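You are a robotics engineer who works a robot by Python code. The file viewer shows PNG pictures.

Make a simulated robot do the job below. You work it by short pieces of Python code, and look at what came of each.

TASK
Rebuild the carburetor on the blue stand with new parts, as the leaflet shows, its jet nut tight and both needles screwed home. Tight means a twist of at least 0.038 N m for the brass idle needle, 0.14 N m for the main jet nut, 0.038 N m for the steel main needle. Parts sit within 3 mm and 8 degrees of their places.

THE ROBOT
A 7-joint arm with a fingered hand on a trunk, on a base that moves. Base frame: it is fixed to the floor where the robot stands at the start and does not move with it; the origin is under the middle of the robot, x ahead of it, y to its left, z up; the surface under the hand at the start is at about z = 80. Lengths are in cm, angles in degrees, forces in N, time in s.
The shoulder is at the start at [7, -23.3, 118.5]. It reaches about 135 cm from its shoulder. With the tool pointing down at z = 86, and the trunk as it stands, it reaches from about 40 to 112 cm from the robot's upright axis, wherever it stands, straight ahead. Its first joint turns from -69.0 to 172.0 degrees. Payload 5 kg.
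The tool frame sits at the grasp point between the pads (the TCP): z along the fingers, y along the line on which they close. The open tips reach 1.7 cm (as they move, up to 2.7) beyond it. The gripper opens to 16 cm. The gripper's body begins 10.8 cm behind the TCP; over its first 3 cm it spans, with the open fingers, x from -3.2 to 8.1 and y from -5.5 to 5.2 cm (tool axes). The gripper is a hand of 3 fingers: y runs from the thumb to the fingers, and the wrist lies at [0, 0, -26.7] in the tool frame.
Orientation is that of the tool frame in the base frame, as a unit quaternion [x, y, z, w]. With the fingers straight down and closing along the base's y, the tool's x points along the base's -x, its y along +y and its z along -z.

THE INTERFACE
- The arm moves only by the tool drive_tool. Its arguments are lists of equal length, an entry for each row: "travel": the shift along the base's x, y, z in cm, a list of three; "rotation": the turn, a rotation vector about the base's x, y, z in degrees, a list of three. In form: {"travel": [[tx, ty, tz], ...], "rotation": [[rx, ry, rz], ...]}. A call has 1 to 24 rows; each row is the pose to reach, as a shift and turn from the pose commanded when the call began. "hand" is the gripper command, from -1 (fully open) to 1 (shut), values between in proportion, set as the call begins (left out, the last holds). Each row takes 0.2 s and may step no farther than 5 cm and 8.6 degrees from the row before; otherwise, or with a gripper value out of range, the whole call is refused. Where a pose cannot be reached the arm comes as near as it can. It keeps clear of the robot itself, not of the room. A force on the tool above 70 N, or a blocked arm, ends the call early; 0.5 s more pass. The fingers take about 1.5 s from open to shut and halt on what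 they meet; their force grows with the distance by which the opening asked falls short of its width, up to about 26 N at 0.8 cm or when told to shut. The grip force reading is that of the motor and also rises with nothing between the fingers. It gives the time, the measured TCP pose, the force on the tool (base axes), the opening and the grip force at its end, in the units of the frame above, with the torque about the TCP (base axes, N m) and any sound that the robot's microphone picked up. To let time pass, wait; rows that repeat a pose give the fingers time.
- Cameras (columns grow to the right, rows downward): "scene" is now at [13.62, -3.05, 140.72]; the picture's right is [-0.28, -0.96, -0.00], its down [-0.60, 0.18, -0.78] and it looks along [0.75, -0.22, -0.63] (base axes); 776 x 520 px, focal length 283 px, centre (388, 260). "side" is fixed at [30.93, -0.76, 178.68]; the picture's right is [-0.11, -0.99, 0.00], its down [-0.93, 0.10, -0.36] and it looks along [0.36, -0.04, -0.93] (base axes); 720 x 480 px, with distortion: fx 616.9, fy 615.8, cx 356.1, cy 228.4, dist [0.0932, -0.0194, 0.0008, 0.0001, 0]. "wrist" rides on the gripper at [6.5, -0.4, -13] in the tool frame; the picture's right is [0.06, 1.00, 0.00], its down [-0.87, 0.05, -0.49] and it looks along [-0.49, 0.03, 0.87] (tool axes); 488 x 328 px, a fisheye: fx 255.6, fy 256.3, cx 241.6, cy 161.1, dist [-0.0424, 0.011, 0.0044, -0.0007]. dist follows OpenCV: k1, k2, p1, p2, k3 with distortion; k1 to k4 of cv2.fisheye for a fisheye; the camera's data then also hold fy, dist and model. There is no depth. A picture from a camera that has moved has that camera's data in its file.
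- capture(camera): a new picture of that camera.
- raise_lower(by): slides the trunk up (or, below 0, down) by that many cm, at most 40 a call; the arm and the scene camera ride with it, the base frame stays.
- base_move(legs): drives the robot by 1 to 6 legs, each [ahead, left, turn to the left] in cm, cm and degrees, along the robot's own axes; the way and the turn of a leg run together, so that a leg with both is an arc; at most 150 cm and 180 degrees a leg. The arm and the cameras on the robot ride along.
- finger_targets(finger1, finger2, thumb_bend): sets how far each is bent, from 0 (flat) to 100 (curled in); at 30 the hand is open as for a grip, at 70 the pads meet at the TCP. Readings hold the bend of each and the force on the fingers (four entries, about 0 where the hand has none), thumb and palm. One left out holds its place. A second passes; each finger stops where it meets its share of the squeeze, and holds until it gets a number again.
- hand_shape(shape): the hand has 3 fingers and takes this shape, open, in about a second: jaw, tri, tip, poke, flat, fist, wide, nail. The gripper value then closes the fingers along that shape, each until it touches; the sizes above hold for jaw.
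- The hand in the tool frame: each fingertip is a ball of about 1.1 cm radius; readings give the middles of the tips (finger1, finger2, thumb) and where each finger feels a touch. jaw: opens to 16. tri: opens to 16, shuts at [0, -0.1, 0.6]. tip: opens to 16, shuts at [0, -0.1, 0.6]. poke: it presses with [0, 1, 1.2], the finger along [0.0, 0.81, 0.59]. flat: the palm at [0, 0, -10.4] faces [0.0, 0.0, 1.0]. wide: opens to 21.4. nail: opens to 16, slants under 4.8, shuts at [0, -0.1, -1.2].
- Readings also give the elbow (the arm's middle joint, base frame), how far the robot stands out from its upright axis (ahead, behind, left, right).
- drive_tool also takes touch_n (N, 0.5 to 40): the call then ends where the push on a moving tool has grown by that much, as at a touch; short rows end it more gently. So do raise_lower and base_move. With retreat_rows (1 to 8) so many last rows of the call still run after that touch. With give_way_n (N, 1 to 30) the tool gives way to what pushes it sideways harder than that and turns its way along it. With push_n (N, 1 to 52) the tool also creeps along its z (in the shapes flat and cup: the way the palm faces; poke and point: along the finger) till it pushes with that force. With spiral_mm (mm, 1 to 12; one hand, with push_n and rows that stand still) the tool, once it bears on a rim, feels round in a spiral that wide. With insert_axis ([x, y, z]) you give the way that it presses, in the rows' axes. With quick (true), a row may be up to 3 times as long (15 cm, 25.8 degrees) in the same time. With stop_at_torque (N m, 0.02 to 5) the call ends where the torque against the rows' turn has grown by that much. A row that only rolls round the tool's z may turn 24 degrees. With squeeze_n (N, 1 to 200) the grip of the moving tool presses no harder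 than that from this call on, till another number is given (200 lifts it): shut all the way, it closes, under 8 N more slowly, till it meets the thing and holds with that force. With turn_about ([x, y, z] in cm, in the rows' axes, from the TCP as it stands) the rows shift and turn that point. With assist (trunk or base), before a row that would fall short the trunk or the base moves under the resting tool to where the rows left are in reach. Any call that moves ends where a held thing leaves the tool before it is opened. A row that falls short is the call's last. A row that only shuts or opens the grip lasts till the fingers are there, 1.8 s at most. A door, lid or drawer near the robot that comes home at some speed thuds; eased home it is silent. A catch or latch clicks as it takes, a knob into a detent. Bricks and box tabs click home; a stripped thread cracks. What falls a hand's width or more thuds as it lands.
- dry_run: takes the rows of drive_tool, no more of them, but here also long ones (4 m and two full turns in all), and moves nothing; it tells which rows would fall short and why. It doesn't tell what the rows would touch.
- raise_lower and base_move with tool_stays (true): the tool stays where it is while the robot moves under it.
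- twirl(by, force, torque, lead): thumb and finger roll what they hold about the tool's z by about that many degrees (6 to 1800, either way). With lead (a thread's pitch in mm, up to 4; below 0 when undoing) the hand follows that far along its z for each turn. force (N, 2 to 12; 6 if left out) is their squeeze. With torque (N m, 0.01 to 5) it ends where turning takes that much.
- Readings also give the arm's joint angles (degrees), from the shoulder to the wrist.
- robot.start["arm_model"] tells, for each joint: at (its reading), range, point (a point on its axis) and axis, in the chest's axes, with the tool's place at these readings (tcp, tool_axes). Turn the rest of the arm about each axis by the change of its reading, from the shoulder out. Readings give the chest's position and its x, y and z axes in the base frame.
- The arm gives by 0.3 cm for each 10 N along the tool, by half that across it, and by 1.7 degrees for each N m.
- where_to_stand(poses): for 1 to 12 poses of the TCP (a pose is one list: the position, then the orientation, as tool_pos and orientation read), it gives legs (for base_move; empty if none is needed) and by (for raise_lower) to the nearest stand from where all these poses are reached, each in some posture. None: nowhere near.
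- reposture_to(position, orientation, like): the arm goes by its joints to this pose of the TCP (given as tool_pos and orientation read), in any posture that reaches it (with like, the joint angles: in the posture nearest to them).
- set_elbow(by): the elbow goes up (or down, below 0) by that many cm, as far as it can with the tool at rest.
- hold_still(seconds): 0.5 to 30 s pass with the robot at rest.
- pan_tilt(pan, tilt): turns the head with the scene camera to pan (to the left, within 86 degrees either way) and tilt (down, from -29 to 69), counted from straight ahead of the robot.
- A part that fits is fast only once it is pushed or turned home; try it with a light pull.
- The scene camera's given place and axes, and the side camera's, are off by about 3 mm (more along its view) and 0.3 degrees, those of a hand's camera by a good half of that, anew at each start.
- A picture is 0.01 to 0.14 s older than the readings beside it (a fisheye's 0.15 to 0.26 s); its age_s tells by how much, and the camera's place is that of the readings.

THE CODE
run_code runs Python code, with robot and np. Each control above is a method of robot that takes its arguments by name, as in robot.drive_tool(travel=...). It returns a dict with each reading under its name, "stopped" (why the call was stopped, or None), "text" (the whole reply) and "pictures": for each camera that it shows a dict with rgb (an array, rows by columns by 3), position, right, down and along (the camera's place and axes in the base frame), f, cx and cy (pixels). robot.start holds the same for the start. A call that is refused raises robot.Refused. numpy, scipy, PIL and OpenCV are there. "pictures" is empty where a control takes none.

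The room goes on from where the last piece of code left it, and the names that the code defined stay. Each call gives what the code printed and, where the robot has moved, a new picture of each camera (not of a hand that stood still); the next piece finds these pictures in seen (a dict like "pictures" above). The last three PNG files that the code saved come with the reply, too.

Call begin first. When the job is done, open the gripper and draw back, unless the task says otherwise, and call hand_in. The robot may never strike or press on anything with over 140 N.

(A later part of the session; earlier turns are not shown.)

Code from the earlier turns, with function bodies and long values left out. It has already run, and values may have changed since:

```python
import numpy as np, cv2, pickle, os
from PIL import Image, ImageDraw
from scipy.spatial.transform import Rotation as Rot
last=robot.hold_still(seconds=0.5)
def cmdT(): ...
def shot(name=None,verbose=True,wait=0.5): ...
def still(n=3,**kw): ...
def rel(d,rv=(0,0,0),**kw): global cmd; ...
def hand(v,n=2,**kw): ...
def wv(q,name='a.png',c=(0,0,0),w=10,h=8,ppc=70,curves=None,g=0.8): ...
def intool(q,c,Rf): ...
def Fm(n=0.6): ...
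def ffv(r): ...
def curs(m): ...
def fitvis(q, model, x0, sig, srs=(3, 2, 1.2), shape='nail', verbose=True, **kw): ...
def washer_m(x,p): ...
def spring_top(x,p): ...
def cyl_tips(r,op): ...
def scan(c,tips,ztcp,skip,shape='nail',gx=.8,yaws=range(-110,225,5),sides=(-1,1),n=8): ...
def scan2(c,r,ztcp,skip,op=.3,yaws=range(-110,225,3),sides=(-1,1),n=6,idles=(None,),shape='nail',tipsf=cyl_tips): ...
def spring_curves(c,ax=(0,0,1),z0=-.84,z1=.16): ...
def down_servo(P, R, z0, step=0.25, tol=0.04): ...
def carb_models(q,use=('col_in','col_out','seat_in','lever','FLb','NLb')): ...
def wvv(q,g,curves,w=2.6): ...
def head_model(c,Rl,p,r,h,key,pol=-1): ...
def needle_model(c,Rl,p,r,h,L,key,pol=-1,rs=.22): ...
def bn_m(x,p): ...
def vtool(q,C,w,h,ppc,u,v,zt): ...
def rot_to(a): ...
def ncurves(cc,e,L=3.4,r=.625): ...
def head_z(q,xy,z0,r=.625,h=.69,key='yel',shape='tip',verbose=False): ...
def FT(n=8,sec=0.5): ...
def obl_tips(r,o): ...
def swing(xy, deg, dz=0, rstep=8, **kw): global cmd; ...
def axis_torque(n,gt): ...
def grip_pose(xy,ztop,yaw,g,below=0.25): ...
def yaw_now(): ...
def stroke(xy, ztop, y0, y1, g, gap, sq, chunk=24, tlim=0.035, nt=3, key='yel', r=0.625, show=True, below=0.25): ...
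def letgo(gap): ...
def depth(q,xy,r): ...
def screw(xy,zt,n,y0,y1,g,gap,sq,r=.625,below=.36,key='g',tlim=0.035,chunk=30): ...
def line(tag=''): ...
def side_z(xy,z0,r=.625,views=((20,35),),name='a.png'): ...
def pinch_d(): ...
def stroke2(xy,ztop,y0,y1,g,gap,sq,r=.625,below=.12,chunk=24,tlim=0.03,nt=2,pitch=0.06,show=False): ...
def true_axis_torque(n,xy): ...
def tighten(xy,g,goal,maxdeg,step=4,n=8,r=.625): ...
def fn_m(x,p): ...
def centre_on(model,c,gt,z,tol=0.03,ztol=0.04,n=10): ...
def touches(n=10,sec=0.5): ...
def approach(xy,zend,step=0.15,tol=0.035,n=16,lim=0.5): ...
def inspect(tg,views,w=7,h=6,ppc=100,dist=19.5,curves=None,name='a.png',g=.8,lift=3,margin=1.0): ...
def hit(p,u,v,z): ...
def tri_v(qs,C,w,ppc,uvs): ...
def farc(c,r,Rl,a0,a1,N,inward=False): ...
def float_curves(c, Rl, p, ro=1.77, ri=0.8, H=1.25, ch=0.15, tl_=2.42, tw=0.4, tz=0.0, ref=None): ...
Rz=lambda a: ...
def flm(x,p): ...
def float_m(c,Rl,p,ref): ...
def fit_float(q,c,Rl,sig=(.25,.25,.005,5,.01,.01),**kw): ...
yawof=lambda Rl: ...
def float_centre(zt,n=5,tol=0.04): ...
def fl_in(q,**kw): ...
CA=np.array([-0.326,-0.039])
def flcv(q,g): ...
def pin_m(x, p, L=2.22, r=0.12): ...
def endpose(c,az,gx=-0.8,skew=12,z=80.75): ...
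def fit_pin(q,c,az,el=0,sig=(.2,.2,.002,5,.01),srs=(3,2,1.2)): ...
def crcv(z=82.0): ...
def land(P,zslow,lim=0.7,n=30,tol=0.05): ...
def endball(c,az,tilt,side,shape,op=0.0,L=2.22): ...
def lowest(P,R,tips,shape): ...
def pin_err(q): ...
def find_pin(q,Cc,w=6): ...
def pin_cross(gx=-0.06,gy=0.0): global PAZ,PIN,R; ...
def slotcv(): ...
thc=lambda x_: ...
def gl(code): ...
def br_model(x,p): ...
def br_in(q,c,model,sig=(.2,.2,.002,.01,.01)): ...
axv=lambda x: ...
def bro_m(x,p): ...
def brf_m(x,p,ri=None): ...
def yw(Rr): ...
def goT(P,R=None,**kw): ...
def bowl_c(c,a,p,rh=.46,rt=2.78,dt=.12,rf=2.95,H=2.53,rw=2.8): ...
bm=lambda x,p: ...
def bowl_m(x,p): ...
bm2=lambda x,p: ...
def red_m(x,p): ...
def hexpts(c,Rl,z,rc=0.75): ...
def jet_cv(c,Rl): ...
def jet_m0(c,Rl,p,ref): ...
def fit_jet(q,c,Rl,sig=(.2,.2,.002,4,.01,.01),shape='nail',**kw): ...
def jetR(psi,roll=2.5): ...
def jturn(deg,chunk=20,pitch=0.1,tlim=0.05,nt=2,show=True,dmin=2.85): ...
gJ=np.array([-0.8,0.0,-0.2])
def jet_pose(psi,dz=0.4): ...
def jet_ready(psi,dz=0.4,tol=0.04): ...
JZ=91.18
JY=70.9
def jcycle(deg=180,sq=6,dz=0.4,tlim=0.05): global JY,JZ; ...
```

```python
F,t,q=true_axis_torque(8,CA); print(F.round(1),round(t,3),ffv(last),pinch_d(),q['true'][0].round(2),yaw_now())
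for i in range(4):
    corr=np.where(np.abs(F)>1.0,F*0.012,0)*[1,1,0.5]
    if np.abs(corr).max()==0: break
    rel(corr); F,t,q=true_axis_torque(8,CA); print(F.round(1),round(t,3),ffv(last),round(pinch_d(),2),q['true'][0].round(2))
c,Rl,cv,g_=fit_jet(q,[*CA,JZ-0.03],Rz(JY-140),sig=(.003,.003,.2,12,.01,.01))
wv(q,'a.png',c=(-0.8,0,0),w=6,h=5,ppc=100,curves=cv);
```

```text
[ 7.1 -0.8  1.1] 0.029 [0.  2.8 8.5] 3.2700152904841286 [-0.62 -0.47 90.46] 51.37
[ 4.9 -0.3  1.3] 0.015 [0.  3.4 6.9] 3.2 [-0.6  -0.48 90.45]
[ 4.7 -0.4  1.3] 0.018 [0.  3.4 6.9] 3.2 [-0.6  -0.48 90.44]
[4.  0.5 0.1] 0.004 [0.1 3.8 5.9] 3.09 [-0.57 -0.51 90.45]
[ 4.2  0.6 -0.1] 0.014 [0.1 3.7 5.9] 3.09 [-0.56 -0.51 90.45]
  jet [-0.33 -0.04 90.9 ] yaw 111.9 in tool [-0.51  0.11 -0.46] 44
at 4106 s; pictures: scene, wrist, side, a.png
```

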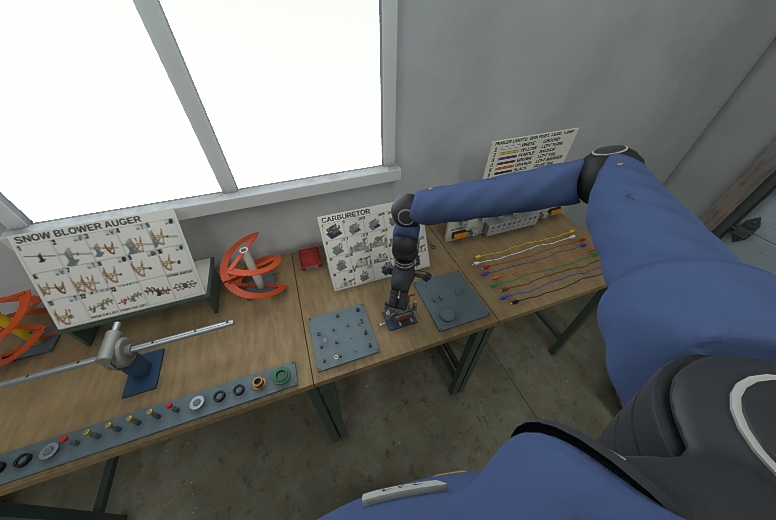

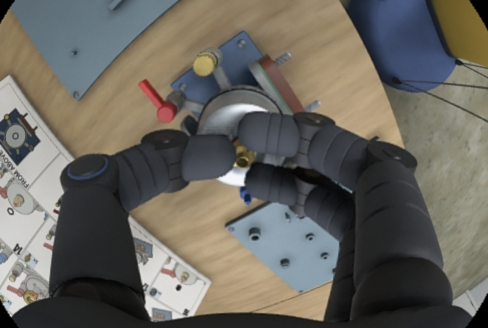

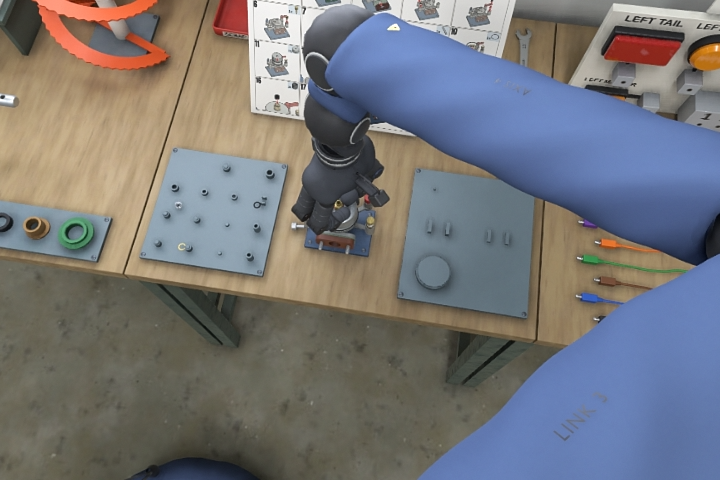

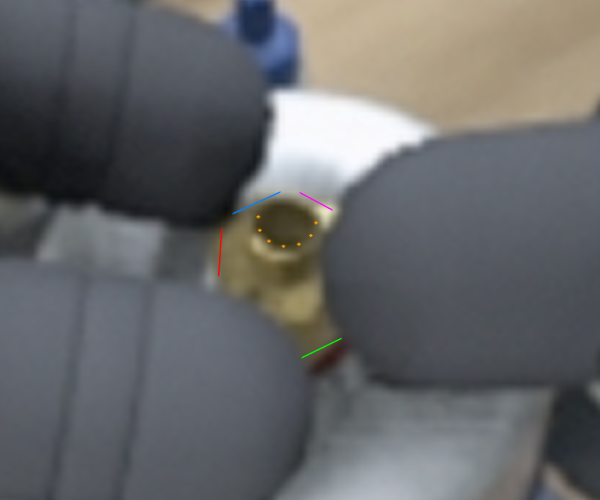

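```python
letgo(1.4); q=shot(verbose=False)
c,Rl,cv,g_=fit_jet(q,[*CA,JZ-0.03],Rz(JY-140),sig=(.003,.003,.2,8,.01,.01))
JZ=float(c[2]); JY=float(yawof(Rl)); print(JZ,JY)
psi=JY+60*np.round((192-JY)/60); print(psi)
q=jet_ready(psi,dz=0.4)
rr=hand(1,8,squeeze_n=6); print('psi',round(psi,1),'shut',ffv(last),round(pinch_d(),2))
why,a=jturn(160,chunk=16,show=True,nt=3)
```

```text
jet [-0.33 -0.04 90.91] yaw 118.4 in tool [-0.54  0.13 -0.49] 45
90.91062035865899 118.42248984978117
178.4224898497812
psi 178.4 shut [0.1 4.5 5. ] 3.29
  turned 16 F [-0.4  2.6  0.1] tq 0.002 [0.  3.2 5.5] d 3.15 
  turned 32 F [ 1.4 -0.5  1. ] tq 0.007 [0.  4.1 4.8] d 3.15 
  turned 48 F [ 0.5 -0.5  2.2] tq 0.034 [0.  5.8 5.6] d 3.15 
  turned 64 F [0.8 1.9 1.1] tq -0.011 [0.1 5.2 6.3] d 3.22 
  turned 80 F [1.9 2.4 1.1] tq 0.011 [0.1 5.  6.7] d 3.27 
  turned 96 F [2.1 1.1 0.1] tq 0.045 [0.  3.6 5.5] d 3.14 
  turned 112 F [ 3.2 -2.1  1.5] tq 0.037 [0.  3.7 7.8] d 3.15 
  turned 128 F [ 5.5 -0.3  1. ] tq 0.055 [0.  2.6 7.2] d 3.02 
  turned 144 F [ 5.3 -2.2  1.7] tq 0.038 [0.1 2.9 7.5] d 3.09 
  turned 160 F [ 4.6 -2.7  0.1] tq 0.009 [0.  2.5 5.7] d 2.98 
end turned 160 tq [ 0.002  0.007  0.034 -0.011  0.011  0.045  0.037  0.037  0.038  0.009] mean 0.021 [0.  2.5 5.7] d 2.98
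at 4148 s; pictures: scene, wrist, side
```

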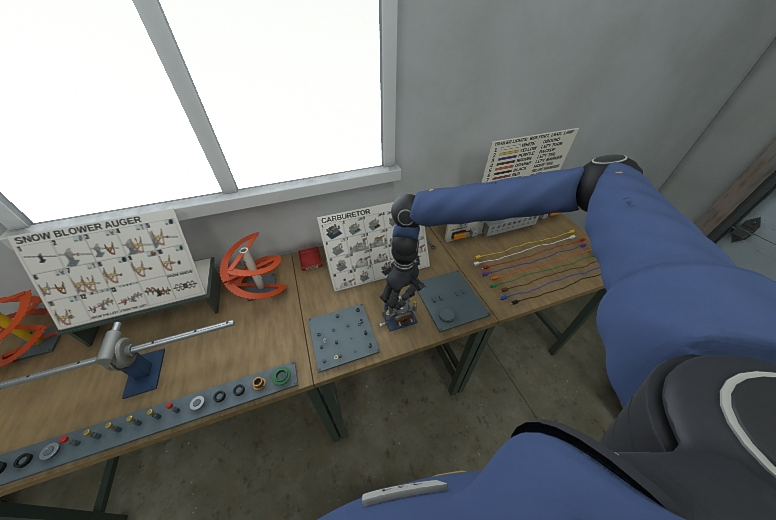

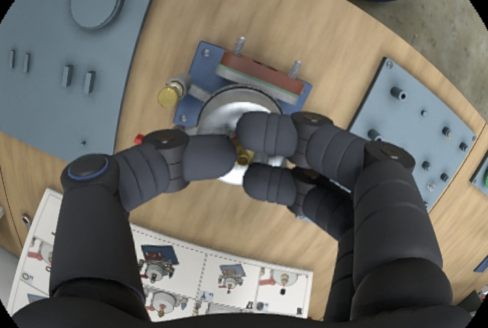

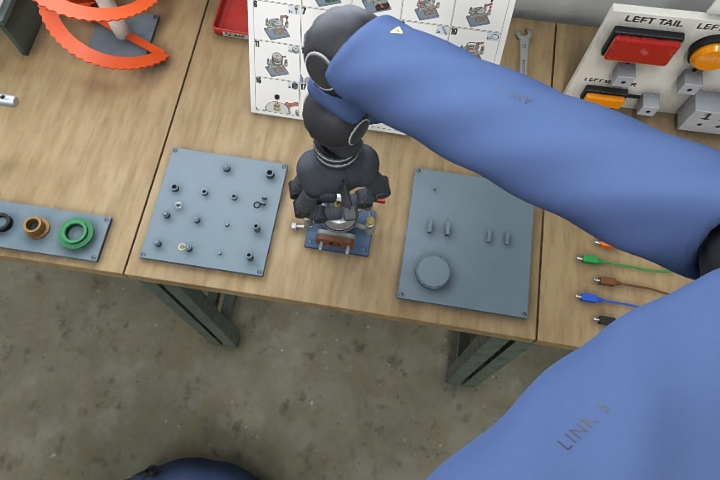

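```python
letgo(1.5); q=shot(verbose=False); print(q['true'][0].round(2),yaw_now())
ims=[]
for y0 in (0,20,40):
    c,Rl,cv,g_=fit_jet(q,[*CA,JZ],Rz(y0),sig=(.003,.003,.2,15,.01,.01))
    ims.append(wv(q,None,c=(-0.6,0,0),w=4,h=4,ppc=100,curves=cv))
ims.append(wv(q,None,c=(-0.6,0,0),w=4,h=4,ppc=100))
Image.fromarray(np.hstack(ims)).save('a.png')
```

```text
[-0.53 -0.31 90.45] 18.22
  jet [-0.33 -0.05 90.96] yaw 12.8 in tool [-0.27  0.19 -0.51] 39
  jet [-0.33 -0.05 90.96] yaw 11.1 in tool [-0.27  0.18 -0.51] 39
  jet [-0.33 -0.04 90.95] yaw 36.7 in tool [-0.27  0.19 -0.5 ] 39
at 4152 s; pictures: scene, wrist, side, a.png
```

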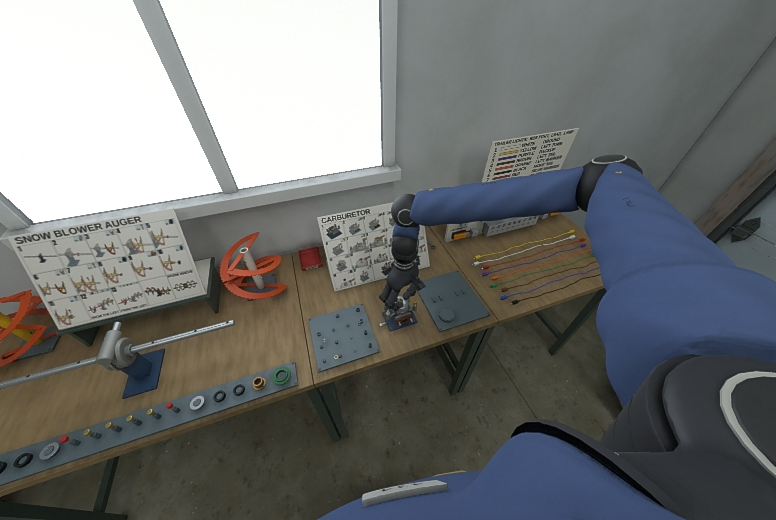

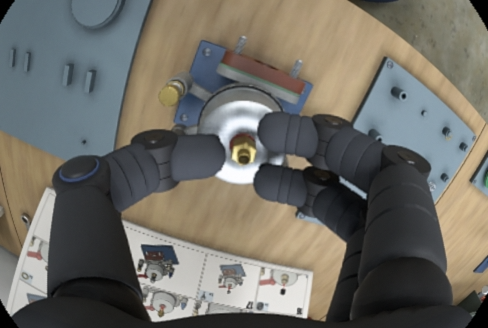

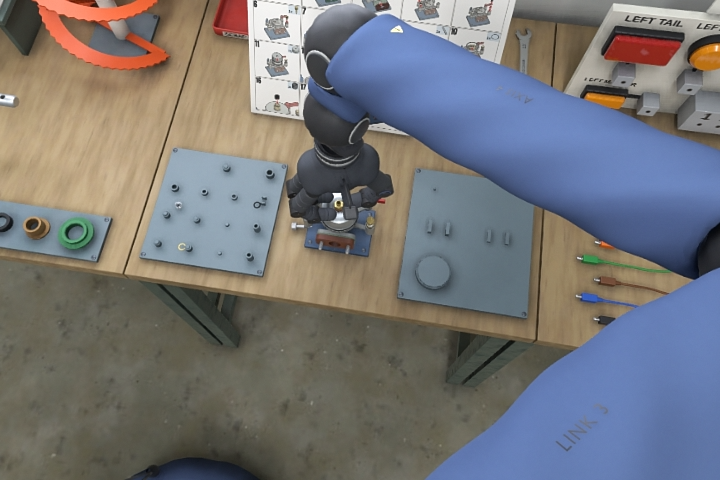

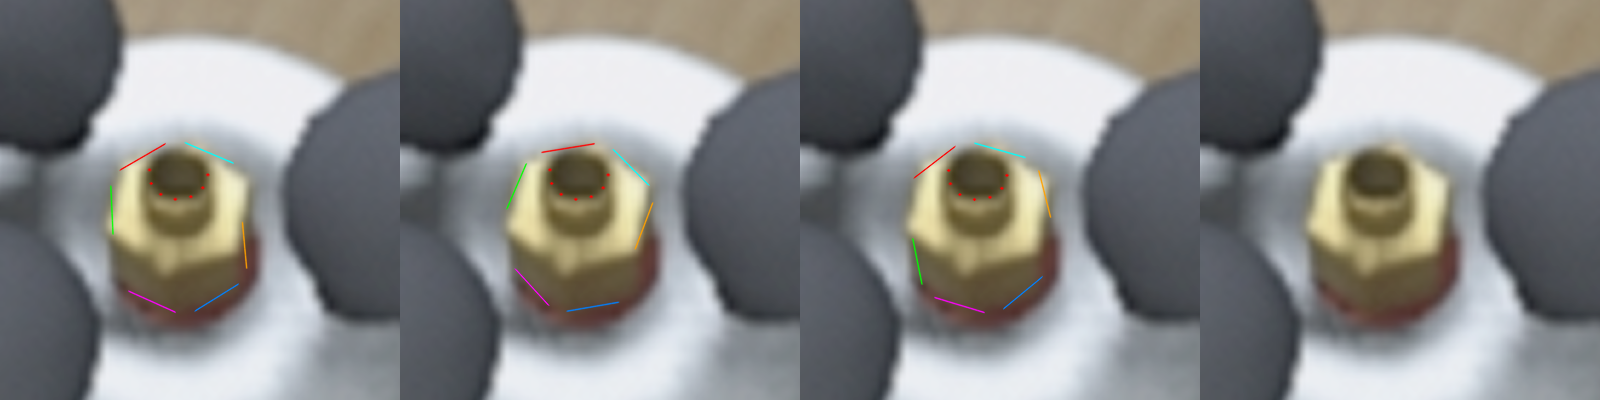

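```python
def fit_jet(q,c,Rl,sig=(.2,.2,.002,4,.01,.01),shape='nail',**kw):
    ref=(np.array(c),Rl); R00=Rl; mk=lambda x:Rot.from_rotvec([x[4],x[5],x[3]],degrees=True)*R00
    x,m=fitvis(q,lambda x,p:jet_m0(x[:3],mk(x),p,ref),[*c,0,0,0],sig,shape=shape,verbose=False,**kw); Rl=mk(x); g_=intool(q,x[:3],Rl)
    print('  jet',x[:3].round(2),'yaw',round(yawof(Rl),1),'in tool',g_[0].round(2),q['nf']); return x[:3],Rl,curs(m(x,q)),g_
JZ=90.94; JY=9
ims=[]
for psi in (69,129):
    q=jet_ready(psi,dz=0.4)
    for k in range(2):
        c,Rl,cv,g_=fit_jet(q,[*CA,JZ],Rz(JY),sig=(.003,.003,.2,10,.01,.01)); JY=yawof(Rl)
    ims.append(wv(q,None,c=(-0.8,0,0),w=4,h=4,ppc=100,curves=cv)); ims.append(wv(q,None,c=(-0.8,0,0),w=4,h=4,ppc=100))
Image.fromarray(np.hstack(ims)).save('a.png')
```

```text
jet [-0.36 -0.04 90.9 ] yaw 12.8 in tool [-0.76  0.06 -0.6 ] 37
  jet [-0.36 -0.04 90.9 ] yaw 12.9 in tool [-0.76  0.06 -0.6 ] 37
  jet [-0.33 -0.04 90.83] yaw 8.0 in tool [-0.78  0.02 -0.5 ] 35
  jet [-0.33 -0.04 90.83] yaw 7.4 in tool [-0.78  0.02 -0.5 ] 35
at 4163 s; pictures: scene, wrist, side, a.png
```

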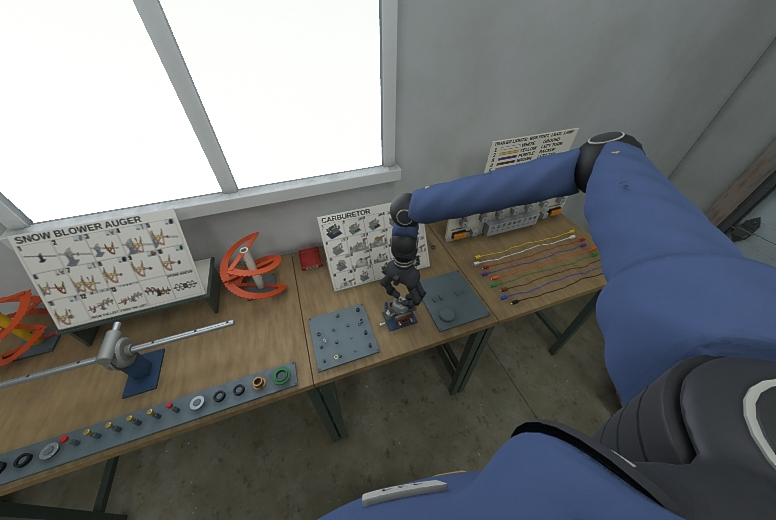

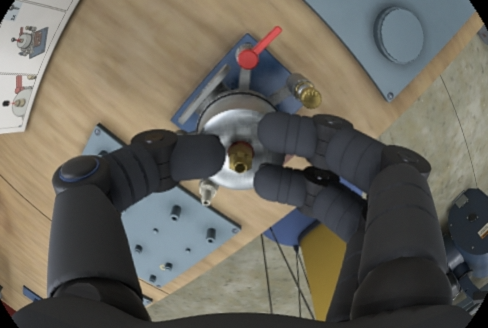

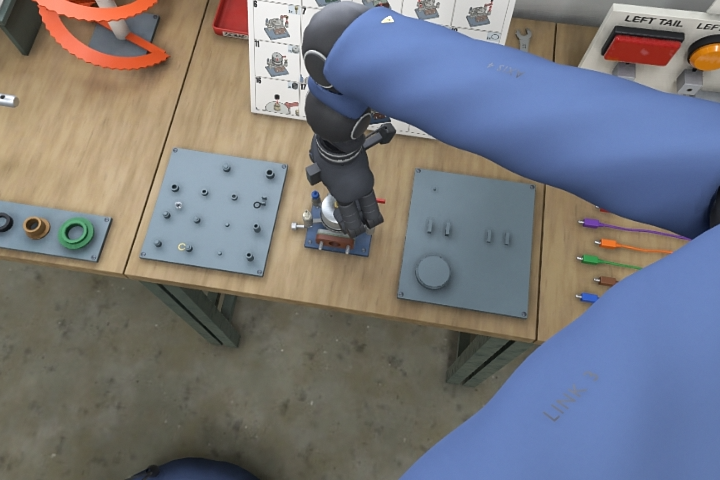

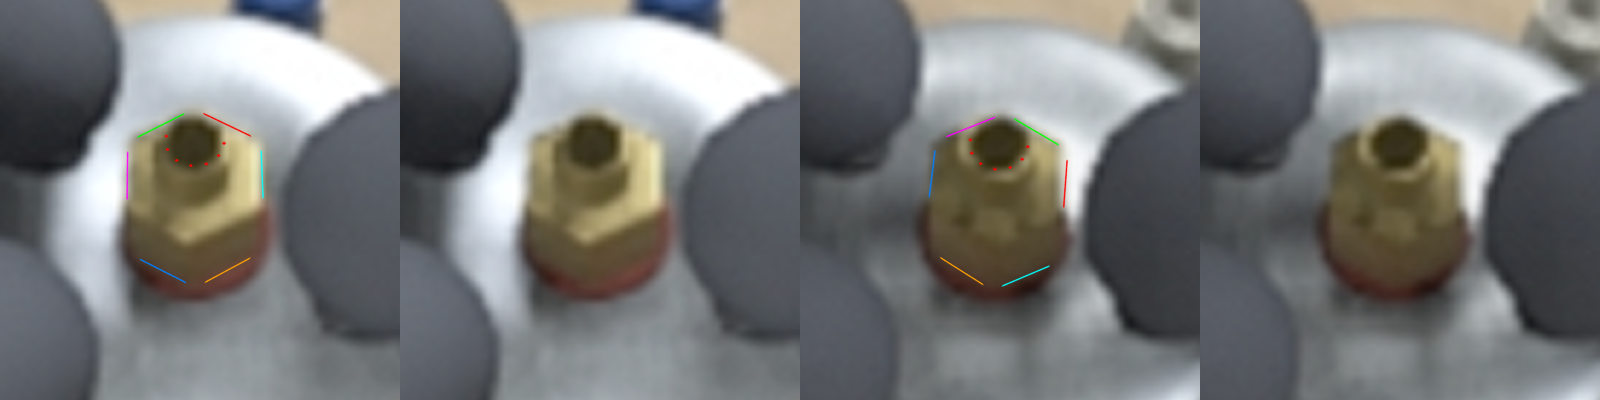

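```python
JZ=90.89; JY=10
q=jet_ready(130,dz=0.42)
rr=hand(1,8,squeeze_n=6); print(ffv(last),round(pinch_d(),2),Fm(3).round(1))
rr=hand(1,6,squeeze_n=20); print(ffv(last),round(pinch_d(),2),Fm(3).round(1))
def tighten2(goal,maxdeg,step=4,n=8,fmax=9):
    a=0; F,t,q=true_axis_torque(n,CA); hist=[]; print('start',round(t,3),F.round(1))
    while a<maxdeg:
        corr=np.where(np.abs(F)>2.0,F*0.008,0)*[1,1,0.5]
        if np.abs(corr).max()>0: rel(corr)
        X=(cmdT()[0]+cmdT()[1].apply(gJ))[:2]; rr=swing(X,-step); a+=step
        F,t,q=true_axis_torque(n,CA)
        if t>goal-0.012: F2,t2,q=true_axis_torque(2*n,CA); t=(t+2*t2)/3
        g_=intool(q,np.r_[CA,JZ],Rz(0))[0]
        hist.append(t); print(a,'tq',round(t,3),'F',F.round(1),ffv(last),'d',round(pinch_d(),2),'nut in tool',g_.round(2),rr.get('heard') or '')
        if t>goal: return 'tight',hist,q
        if np.linalg.norm(F)>fmax: return 'force',hist,q
        if pinch_d()<2.7: return 'soft',hist,q
    return 'end',hist,q
why,hist,q=tighten2(0.17,24); print(why)
c,Rl,cv,g_=fit_jet(q,[*CA,JZ],Rz(JY-12),sig=(.003,.003,.2,12,.01,.01))
wv(q,'a.png',c=(-0.8,0,0),w=6,h=5,ppc=100,curves=cv);
```

```text
[0.1 4.4 5. ] 3.07 [0.9 0.1 1.3]
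[ 0.  13.  16.7] 3.19 [2.6 1.8 3.1]
start 0.031 [2.9 1.8 2.8]
4 tq 0.065 F [2.9 3.1 0.6] [ 0.  12.3 17. ] d 3.2 nut in tool [-0.81  0.12 -0.58] 
8 tq 0.062 F [-0.9  2.9  0.7] [ 0.1 13.8 15.1] d 3.18 nut in tool [-0.81  0.12 -0.57] 
12 tq 0.062 F [-0.5  2.7  4.1] [ 0.  14.9 16.4] d 3.19 nut in tool [-0.8   0.11 -0.56] 
16 tq 0.075 F [-1.4 -0.7  5.3] [ 0.1 16.9 16.2] d 3.19 nut in tool [-0.8   0.11 -0.57] 
20 tq 0.068 F [-2.3 -1.   1.8] [ 0.  16.6 14.9] d 3.19 nut in tool [-0.78  0.11 -0.54] 
24 tq 0.074 F [ 1.8 -0.1  1.7] [ 0.  14.2 17.6] d 3.19 nut in tool [-0.79  0.1  -0.54] 
end
  jet [-0.4  -0.04 90.87] yaw -1.6 in tool [-0.81  0.17 -0.52] 31
at 4210 s; pictures: scene, wrist, side, a.png
```

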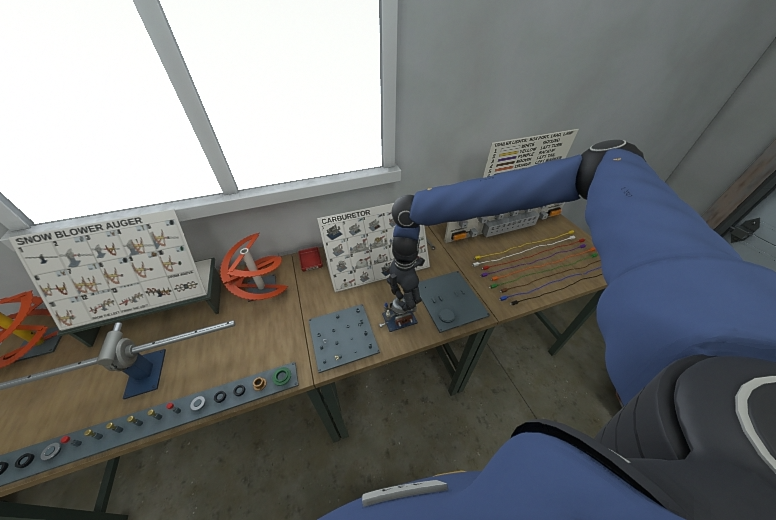

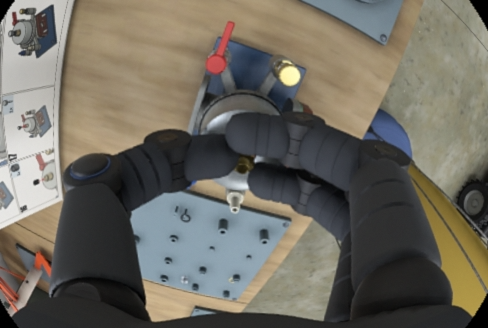

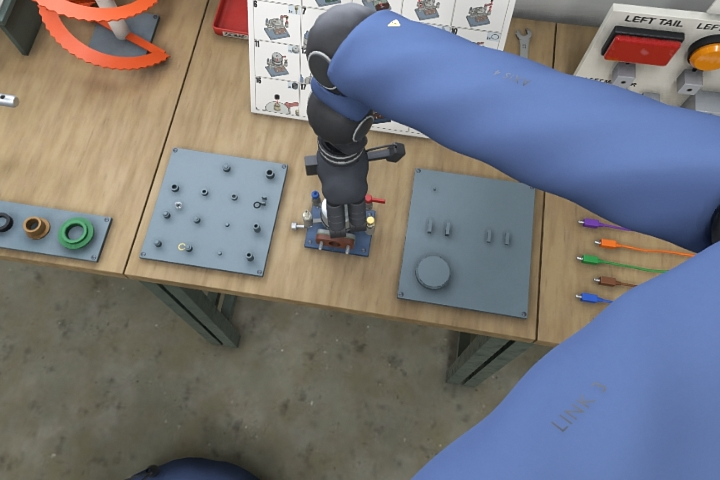

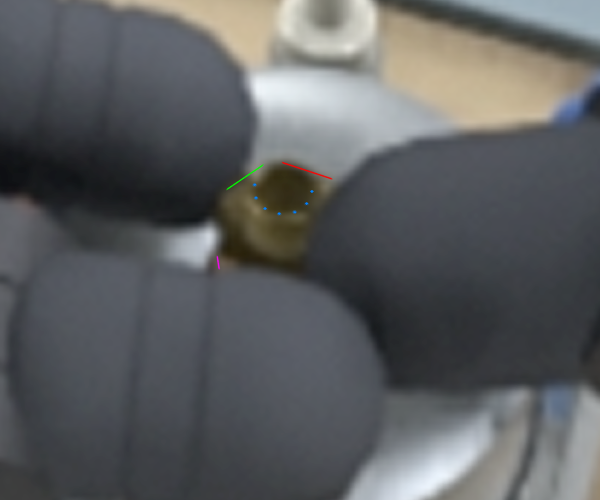

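```python
why,hist,q=tighten2(0.17,64,step=8); print(why,yaw_now())
wv(q,'a.png',c=(-0.8,0,0),w=6,h=5,ppc=100);
```

```text
start 0.068 [2.2 0.2 1.9]
8 tq 0.083 F [2.4 0.6 1.7] [ 0.  13.7 17.6] d 3.19 nut in tool [-0.78  0.1  -0.55] 
16 tq 0.098 F [ 2.7 -2.4  2.1] [ 0.  13.8 18. ] d 3.19 nut in tool [-0.78  0.1  -0.55] 
24 tq 0.115 F [ 3.1 -2.3  1.7] [ 0.1 13.3 18.2] d 3.19 nut in tool [-0.79  0.09 -0.52] 
32 tq 0.134 F [ 1.5 -2.8  2.6] [ 0.  13.5 17.3] d 3.19 nut in tool [-0.78  0.08 -0.53] 
40 tq 0.149 F [ 3.6 -2.5  2.4] [ 0.  12.7 18.4] d 3.26 nut in tool [-0.75  0.08 -0.51] 
48 tq 0.095 F [-0.6 -0.3  1.9] [ 0.  15.3 15.5] d 3.14 nut in tool [-0.84  0.11 -0.48] 
56 tq -0.007 F [ 2.8 -2.   1.7] [ 0.  13.2 17.5] d 3.23 nut in tool [-0.69  0.17 -0.48] 
64 tq 0.035 F [ 4.3 -1.   0.7] [ 0.  12.1 17.3] d 3.02 nut in tool [-0.6   0.21 -0.48] 
end 42.0
at 4253 s; pictures: scene, wrist, side, a.png
```

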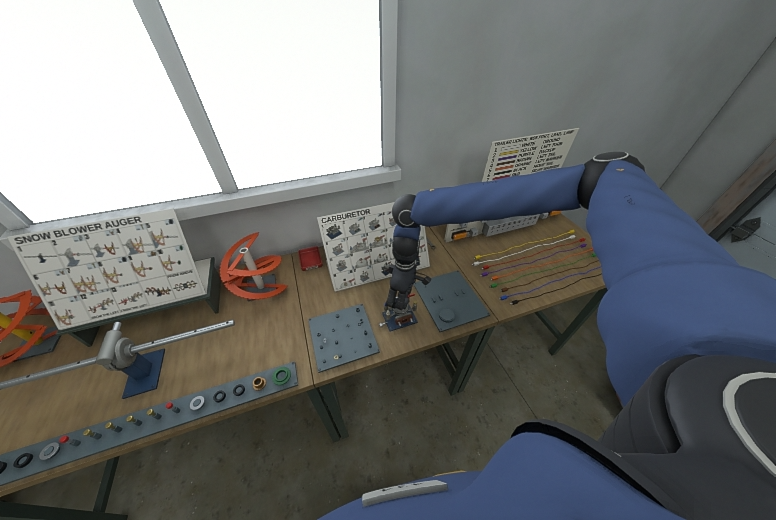

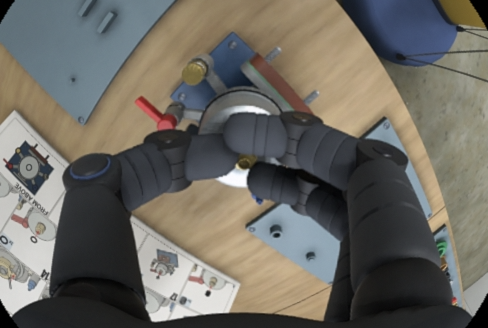

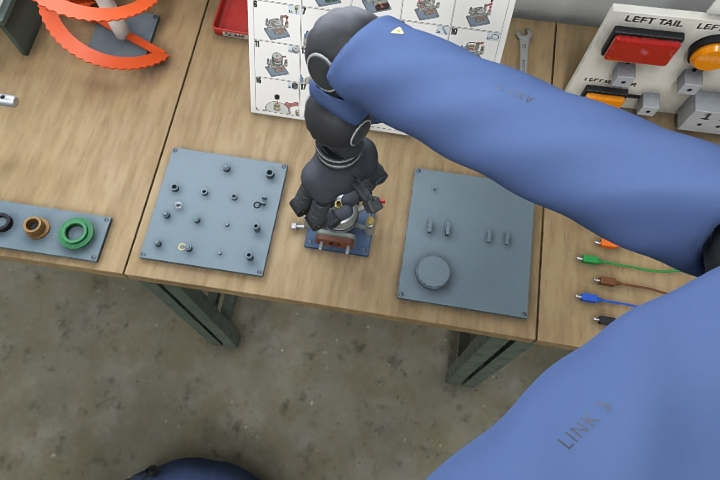

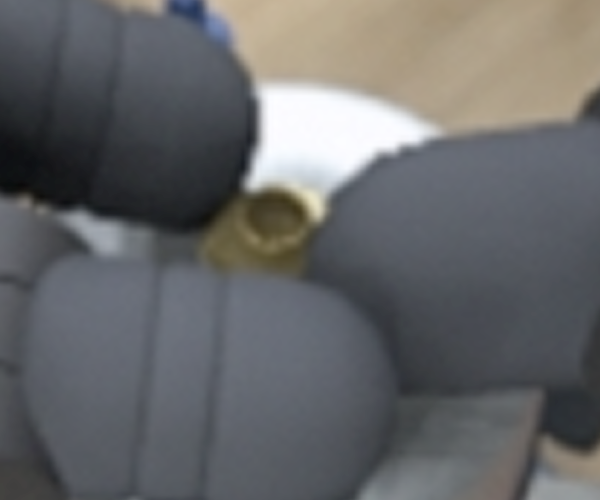

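```python
print(last.keys())
rr=hand(1,3,squeeze_n=4); letgo(1.5)
ims=[]; JY=10-60
for psi in (70,10):
    q=jet_ready(psi,dz=0.4)
    for k in range(3):
        c,Rl,cv,g_=fit_jet(q,[*CA,JZ],Rz(JY),sig=(.003,.003,.2,12,.01,.01)); JY=yawof(Rl)
    ims.append(wv(q,None,c=(-0.8,0,0),w=4,h=4,ppc=100,curves=cv)); ims.append(wv(q,None,c=(-0.8,0,0),w=4,h=4,ppc=100))
Image.fromarray(np.hstack(ims)).save('a.png')
```

```text
dict_keys(['stopped', 'text', 'time', 'tool_pos', 'orientation', 'wrist_force', 'mean force', 'torque', 'finger_gap', 'gripper_force', 'shape', 'bend', 'finger forces', 'fingertips', 'touch', 'joint angles', 'elbow', 'trunk travel left (down, up)', 'robot x, y, heading', 'stands out', 'chest position', 'chest axes', 'head pan, tilt', 'pictures'])
  jet [-0.33 -0.04 90.87] yaw -44.6 in tool [-0.84  0.1  -0.59] 40
  jet [-0.33 -0.04 90.87] yaw -44.4 in tool [-0.84  0.1  -0.59] 40
  jet [-0.33 -0.04 90.87] yaw -44.4 in tool [-0.84  0.1  -0.59] 40
  jet [-0.33 -0.04 90.93] yaw -44.3 in tool [-0.78  0.03 -0.63] 43
  jet [-0.33 -0.04 90.93] yaw -44.3 in tool [-0.78  0.03 -0.63] 43
  jet [-0.33 -0.04 90.93] yaw -44.3 in tool [-0.78  0.03 -0.63] 43
at 4267 s; pictures: scene, wrist, side, a.png
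```

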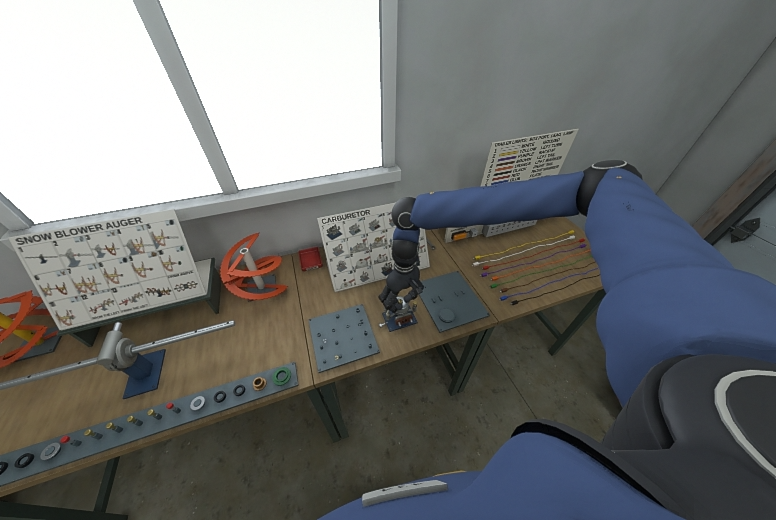

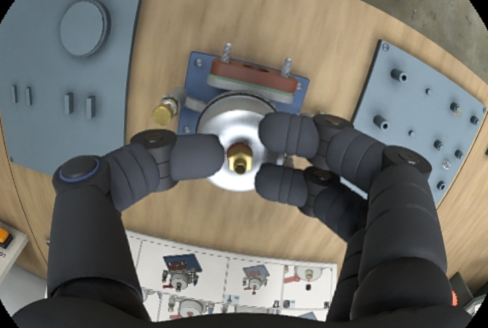

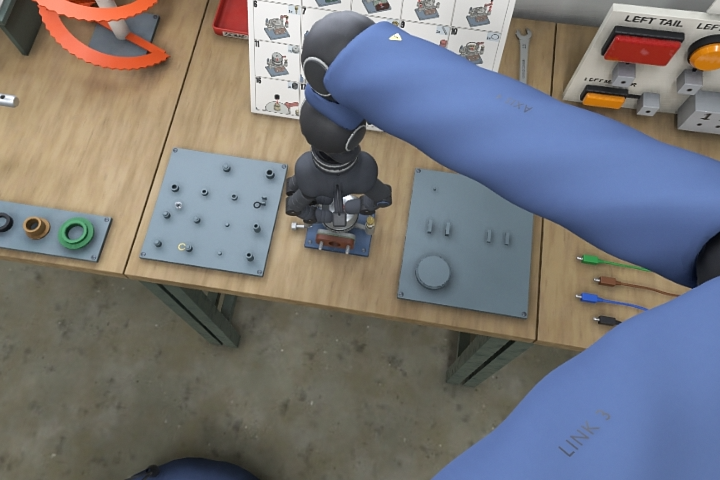

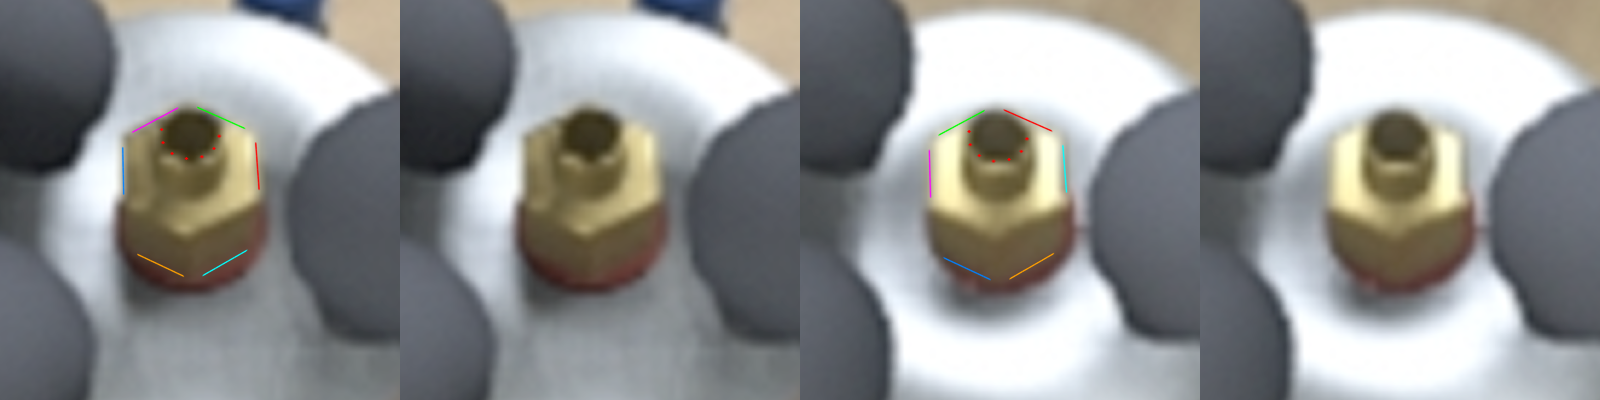

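```python
JY=-44.3; JZ=90.89
def tighten3(goal,maxdeg,step=4,n=12,fmax=9):
    a=0; F,t,q=true_axis_torque(n,CA); hist=[]; print('start',round(t,3),F.round(1))
    while a<maxdeg:
        corr=np.where(np.abs(F)>2.0,F*0.008,0)*[1,1,0.5]
        if np.abs(corr).max()>0: rel(corr)
        X=(cmdT()[0]+cmdT()[1].apply(gJ))[:2]; rr=swing(X,-step); a+=step
        F,t,q=true_axis_torque(n,CA)
        if t>goal-0.012: F2,t2,q=true_axis_torque(2*n,CA); t=(t+2*t2)/3
        g_=intool(q,np.r_[CA,JZ],Rz(0))[0]
        hist.append(t); print(a,'tq',round(t,3),'F',F.round(1),ffv(last),'d',round(pinch_d(),2),'nut in tool',g_.round(2),rr.get('heard') or '')
        if t>goal: return 'tight',hist,q
        if np.linalg.norm(F)>fmax: return 'force',hist,q
        if pinch_d()<2.7: return 'soft',hist,q
        if t<max(hist)-0.035: return 'drop',hist,q
    return 'end',hist,q
q=jet_ready(135.7,dz=0.42)
rr=hand(1,8,squeeze_n=6); print(ffv(last),round(pinch_d(),2),Fm(3).round(1))
rr=hand(1,8,squeeze_n=40); print(ffv(last),round(pinch_d(),2),Fm(3).round(1))
why,hist,q=tighten3(0.175,32,step=4); print(why,yaw_now())
wv(q,'a.png',c=(-0.8,0,0),w=6,h=5,ppc=100);
```

```text
[0.  3.5 2.4] 3.27 [-0.9 -0.5  1.3]
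[ 0.  15.4 21.2] 3.2 [3.6 1.9 2.3]
start 0.04 [3.4 1.9 2.4]
4 tq 0.084 F [0.5 1.4 4.6] [ 0.  17.9 24.6] d 3.05 nut in tool [-0.8   0.16 -0.49] 
8 tq 0.102 F [2.9 4.3 3.3] [ 0.  17.4 26.1] d 3.2 nut in tool [-0.8   0.14 -0.47] 
12 tq 0.123 F [2.1 1.2 3.7] [ 0.  18.3 24.8] d 3.2 nut in tool [-0.78  0.15 -0.51] 
16 tq 0.118 F [2.1 1.2 4.6] [ 0.1 18.9 25.2] d 3.2 nut in tool [-0.79  0.14 -0.49] 
20 tq 0.102 F [ 2.5 -1.1  2.3] [ 0.1 18.4 24.3] d 3.2 nut in tool [-0.79  0.13 -0.46] 
24 tq 0.157 F [1.4 0.1 3.8] [ 0.  19.4 24.8] d 3.2 nut in tool [-0.79  0.15 -0.43] 
28 tq 0.132 F [2.3 0.6 1.6] [ 0.1 17.4 24. ] d 3.2 nut in tool [-0.79  0.12 -0.45] 
32 tq 0.126 F [ 3.1 -0.9  2.1] [ 0.  17.6 24.6] d 3.2 nut in tool [-0.77  0.11 -0.45] 
end 103.7
at 4370 s; pictures: scene, wrist, side, a.png
```

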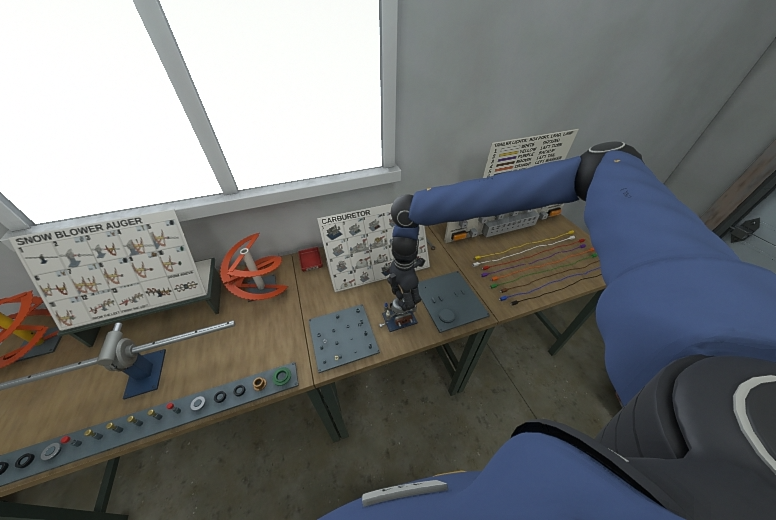

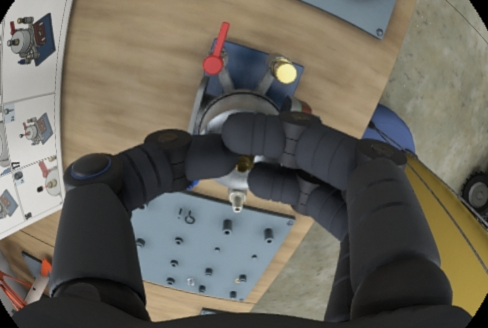

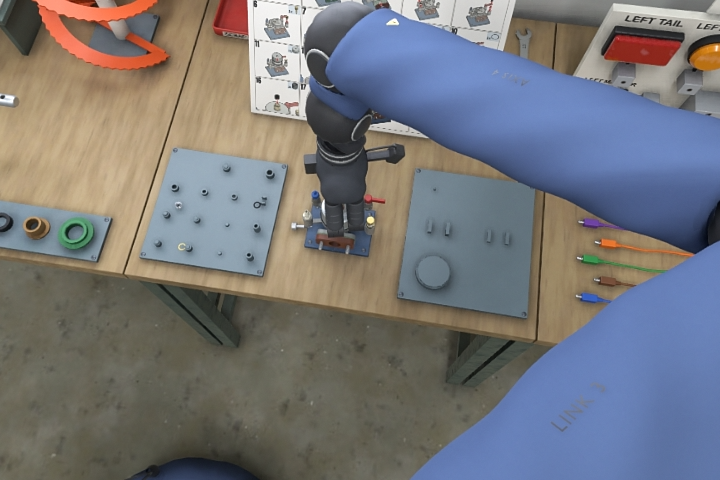

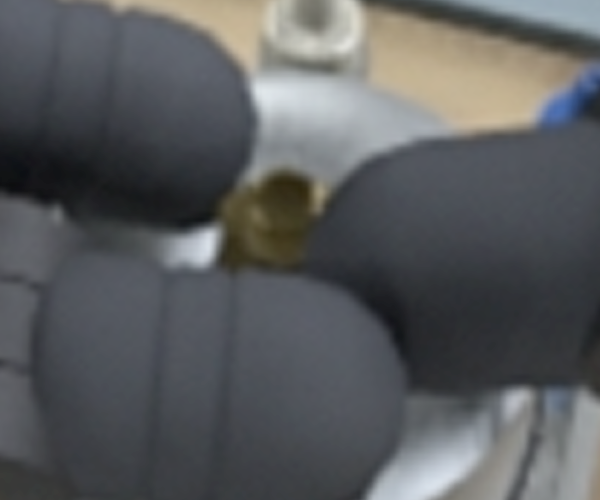

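```python
print(last['text'])
rr=hand(1,3,squeeze_n=4); letgo(1.5)
ims=[]; JY0=JY; JY=JY0-20
for psi in (100,50):
    q=jet_ready(psi,dz=0.4)
    for k in range(3):
        c,Rl,cv,g_=fit_jet(q,[*CA,JZ],Rz(JY),sig=(.003,.003,.2,12,.01,.01)); JY=yawof(Rl)
    ims.append(wv(q,None,c=(-0.8,0,0),w=4,h=4,ppc=100,curves=cv)); ims.append(wv(q,None,c=(-0.8,0,0),w=4,h=4,ppc=100))
Image.fromarray(np.hstack(ims)).save('a.png')
```

```text
time: 4369.7
tool_pos: [69.51, -3.21, 90.45]
orientation: [-0.698, 0.716, 0.001, -0.002]
wrist_force: [3.2, -2.5, 2.0]
mean force: [2.67, -1.41, 1.97]
torque: [0.01, -0.05, 0.09]
finger_gap: 0.01
gripper_force: 25.7
shape: nail
bend: [79.0, 72.0, 62.0]
finger forces: [0.0, 17.6, 0.0, 0.0, 24.6, 0.1]
fingertips: [[1.48, 0.02, -1.65], [-1.58, 1.49, -0.9], [-0.04, -1.31, -1.18]]
touch: [-, [-1.11, 0.75, -0.1], [-0.22, -0.43, -0.23]]
joint angles: [82.8, 47.1, -107.7, 106.5, -69.5, -11.3, -45.6]
elbow: [40.9, -30.12, 142.48]
trunk travel left (down, up): [-87.6, 6.4]
robot x, y, heading: [11.83, 42.14, -15.4]
stands out: [76.9, 28.0, 28.0, 71.9]
chest position: [12.13, 41.32, 148.53]
chest axes: [[0.9647, -0.2632, -0.0045], [0.2632, 0.9647, 0.0045], [0.0032, -0.0055, 1.0]]
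head pan, tilt: [-20.0, 45.0]
  jet [-0.36 -0.04 90.88] yaw -70.1 in tool [-0.79  0.02 -0.59] 30
  jet [-0.35 -0.04 90.88] yaw -72.9 in tool [-0.79  0.02 -0.59] 30
  jet [-0.35 -0.04 90.88] yaw -73.1 in tool [-0.79  0.02 -0.59] 30
  jet [-0.33 -0.04 90.87] yaw -73.6 in tool [-0.82  0.01 -0.59] 48
  jet [-0.33 -0.04 90.87] yaw -73.6 in tool [-0.82  0.01 -0.59] 48
  jet [-0.33 -0.04 90.87] yaw -73.6 in tool [-0.82  0.01 -0.59] 48
at 4379 s; pictures: scene, wrist, side, a.png
```

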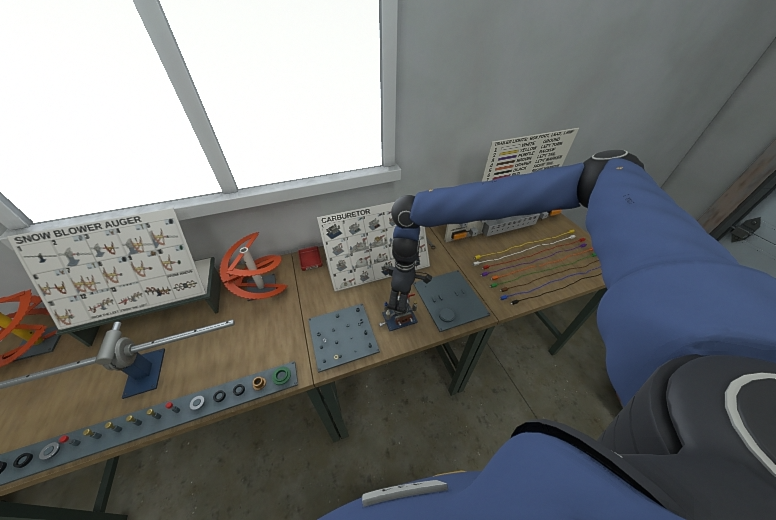

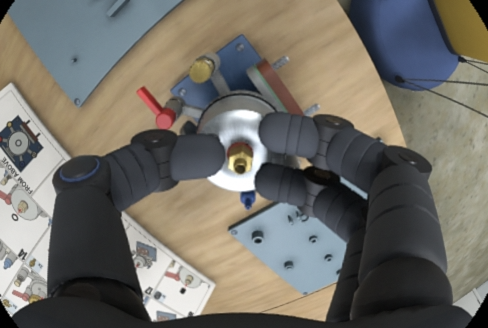

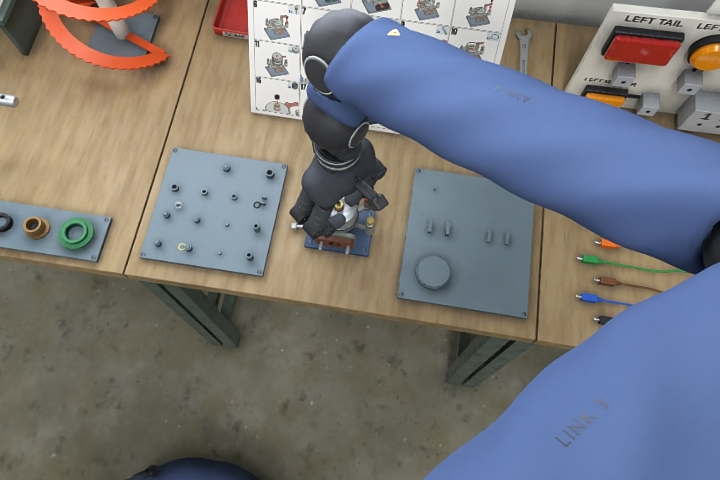

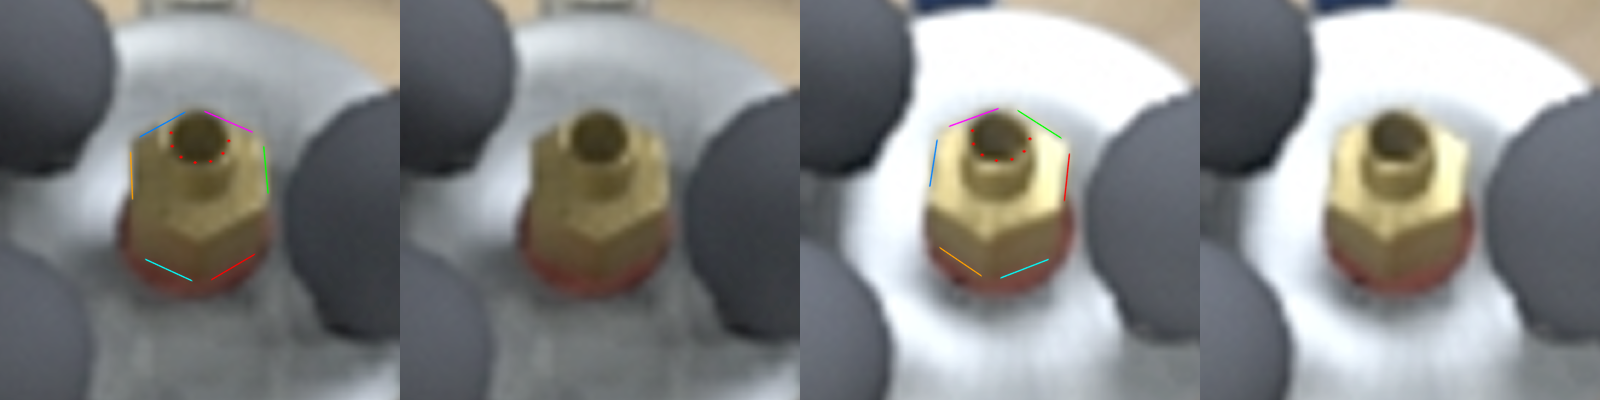

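```python
JY=-73.4
q=jet_ready(106.6,dz=0.42)
rr=hand(1,8,squeeze_n=6); print(ffv(last),round(pinch_d(),2),Fm(3).round(1))
rr=hand(1,8,squeeze_n=40); print(ffv(last),round(pinch_d(),2),Fm(3).round(1))
def tq_of(r):
    F=np.array(r['wrist_force']); T_=np.array(r['torque']); Rb=Rot.from_quat(r['orientation']); d=Rb.apply(gJ)/100
    return T_[2]-np.cross(d,F)[2]
for i in range(5):
    X=(cmdT()[0]+cmdT()[1].apply(gJ))[:2]; rr=swing(X,-3); print(i,rr['time'],round(tq_of(rr),3),np.round(rr['wrist_force'],1),round(pinch_d(),2),rr.get('heard') or '')
for i in range(16):
    rr=still(1); print('   ',rr['time'],round(tq_of(rr),3),end=';')
```

```text
[0.  5.8 4.2] 3.19 [-1.5 -0.7  0.8]
[ 0.1 17.7 22.1] 3.09 [2.  0.2 2.7]
0 4394.9 0.234 [1.8 0.4 1.9] 3.09 
1 4395.5 0.214 [3.1 0.5 2.4] 3.09 
2 4396.1 0.242 [ 3.9 -0.6  4.8] 3.09 
3 4396.7 0.217 [ 3.1 -1.6  5. ] 3.09 
4 4397.2 0.191 [2.8 0.5 4.3] 3.09 
    4397.4 0.179;    4397.7 0.217;    4398.0 0.19;    4398.3 0.194;    4398.6 0.152;    4398.9 0.129;    4399.2 0.129;    4399.5 0.158;    4399.8 0.153;    4400.1 0.147;    4400.4 0.101;    4400.7 0.098;    4401.0 0.132;    4401.3 0.109;    4401.7 0.138;    4402.0 0.093;
at 4402 s; pictures: scene, wrist, side
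```

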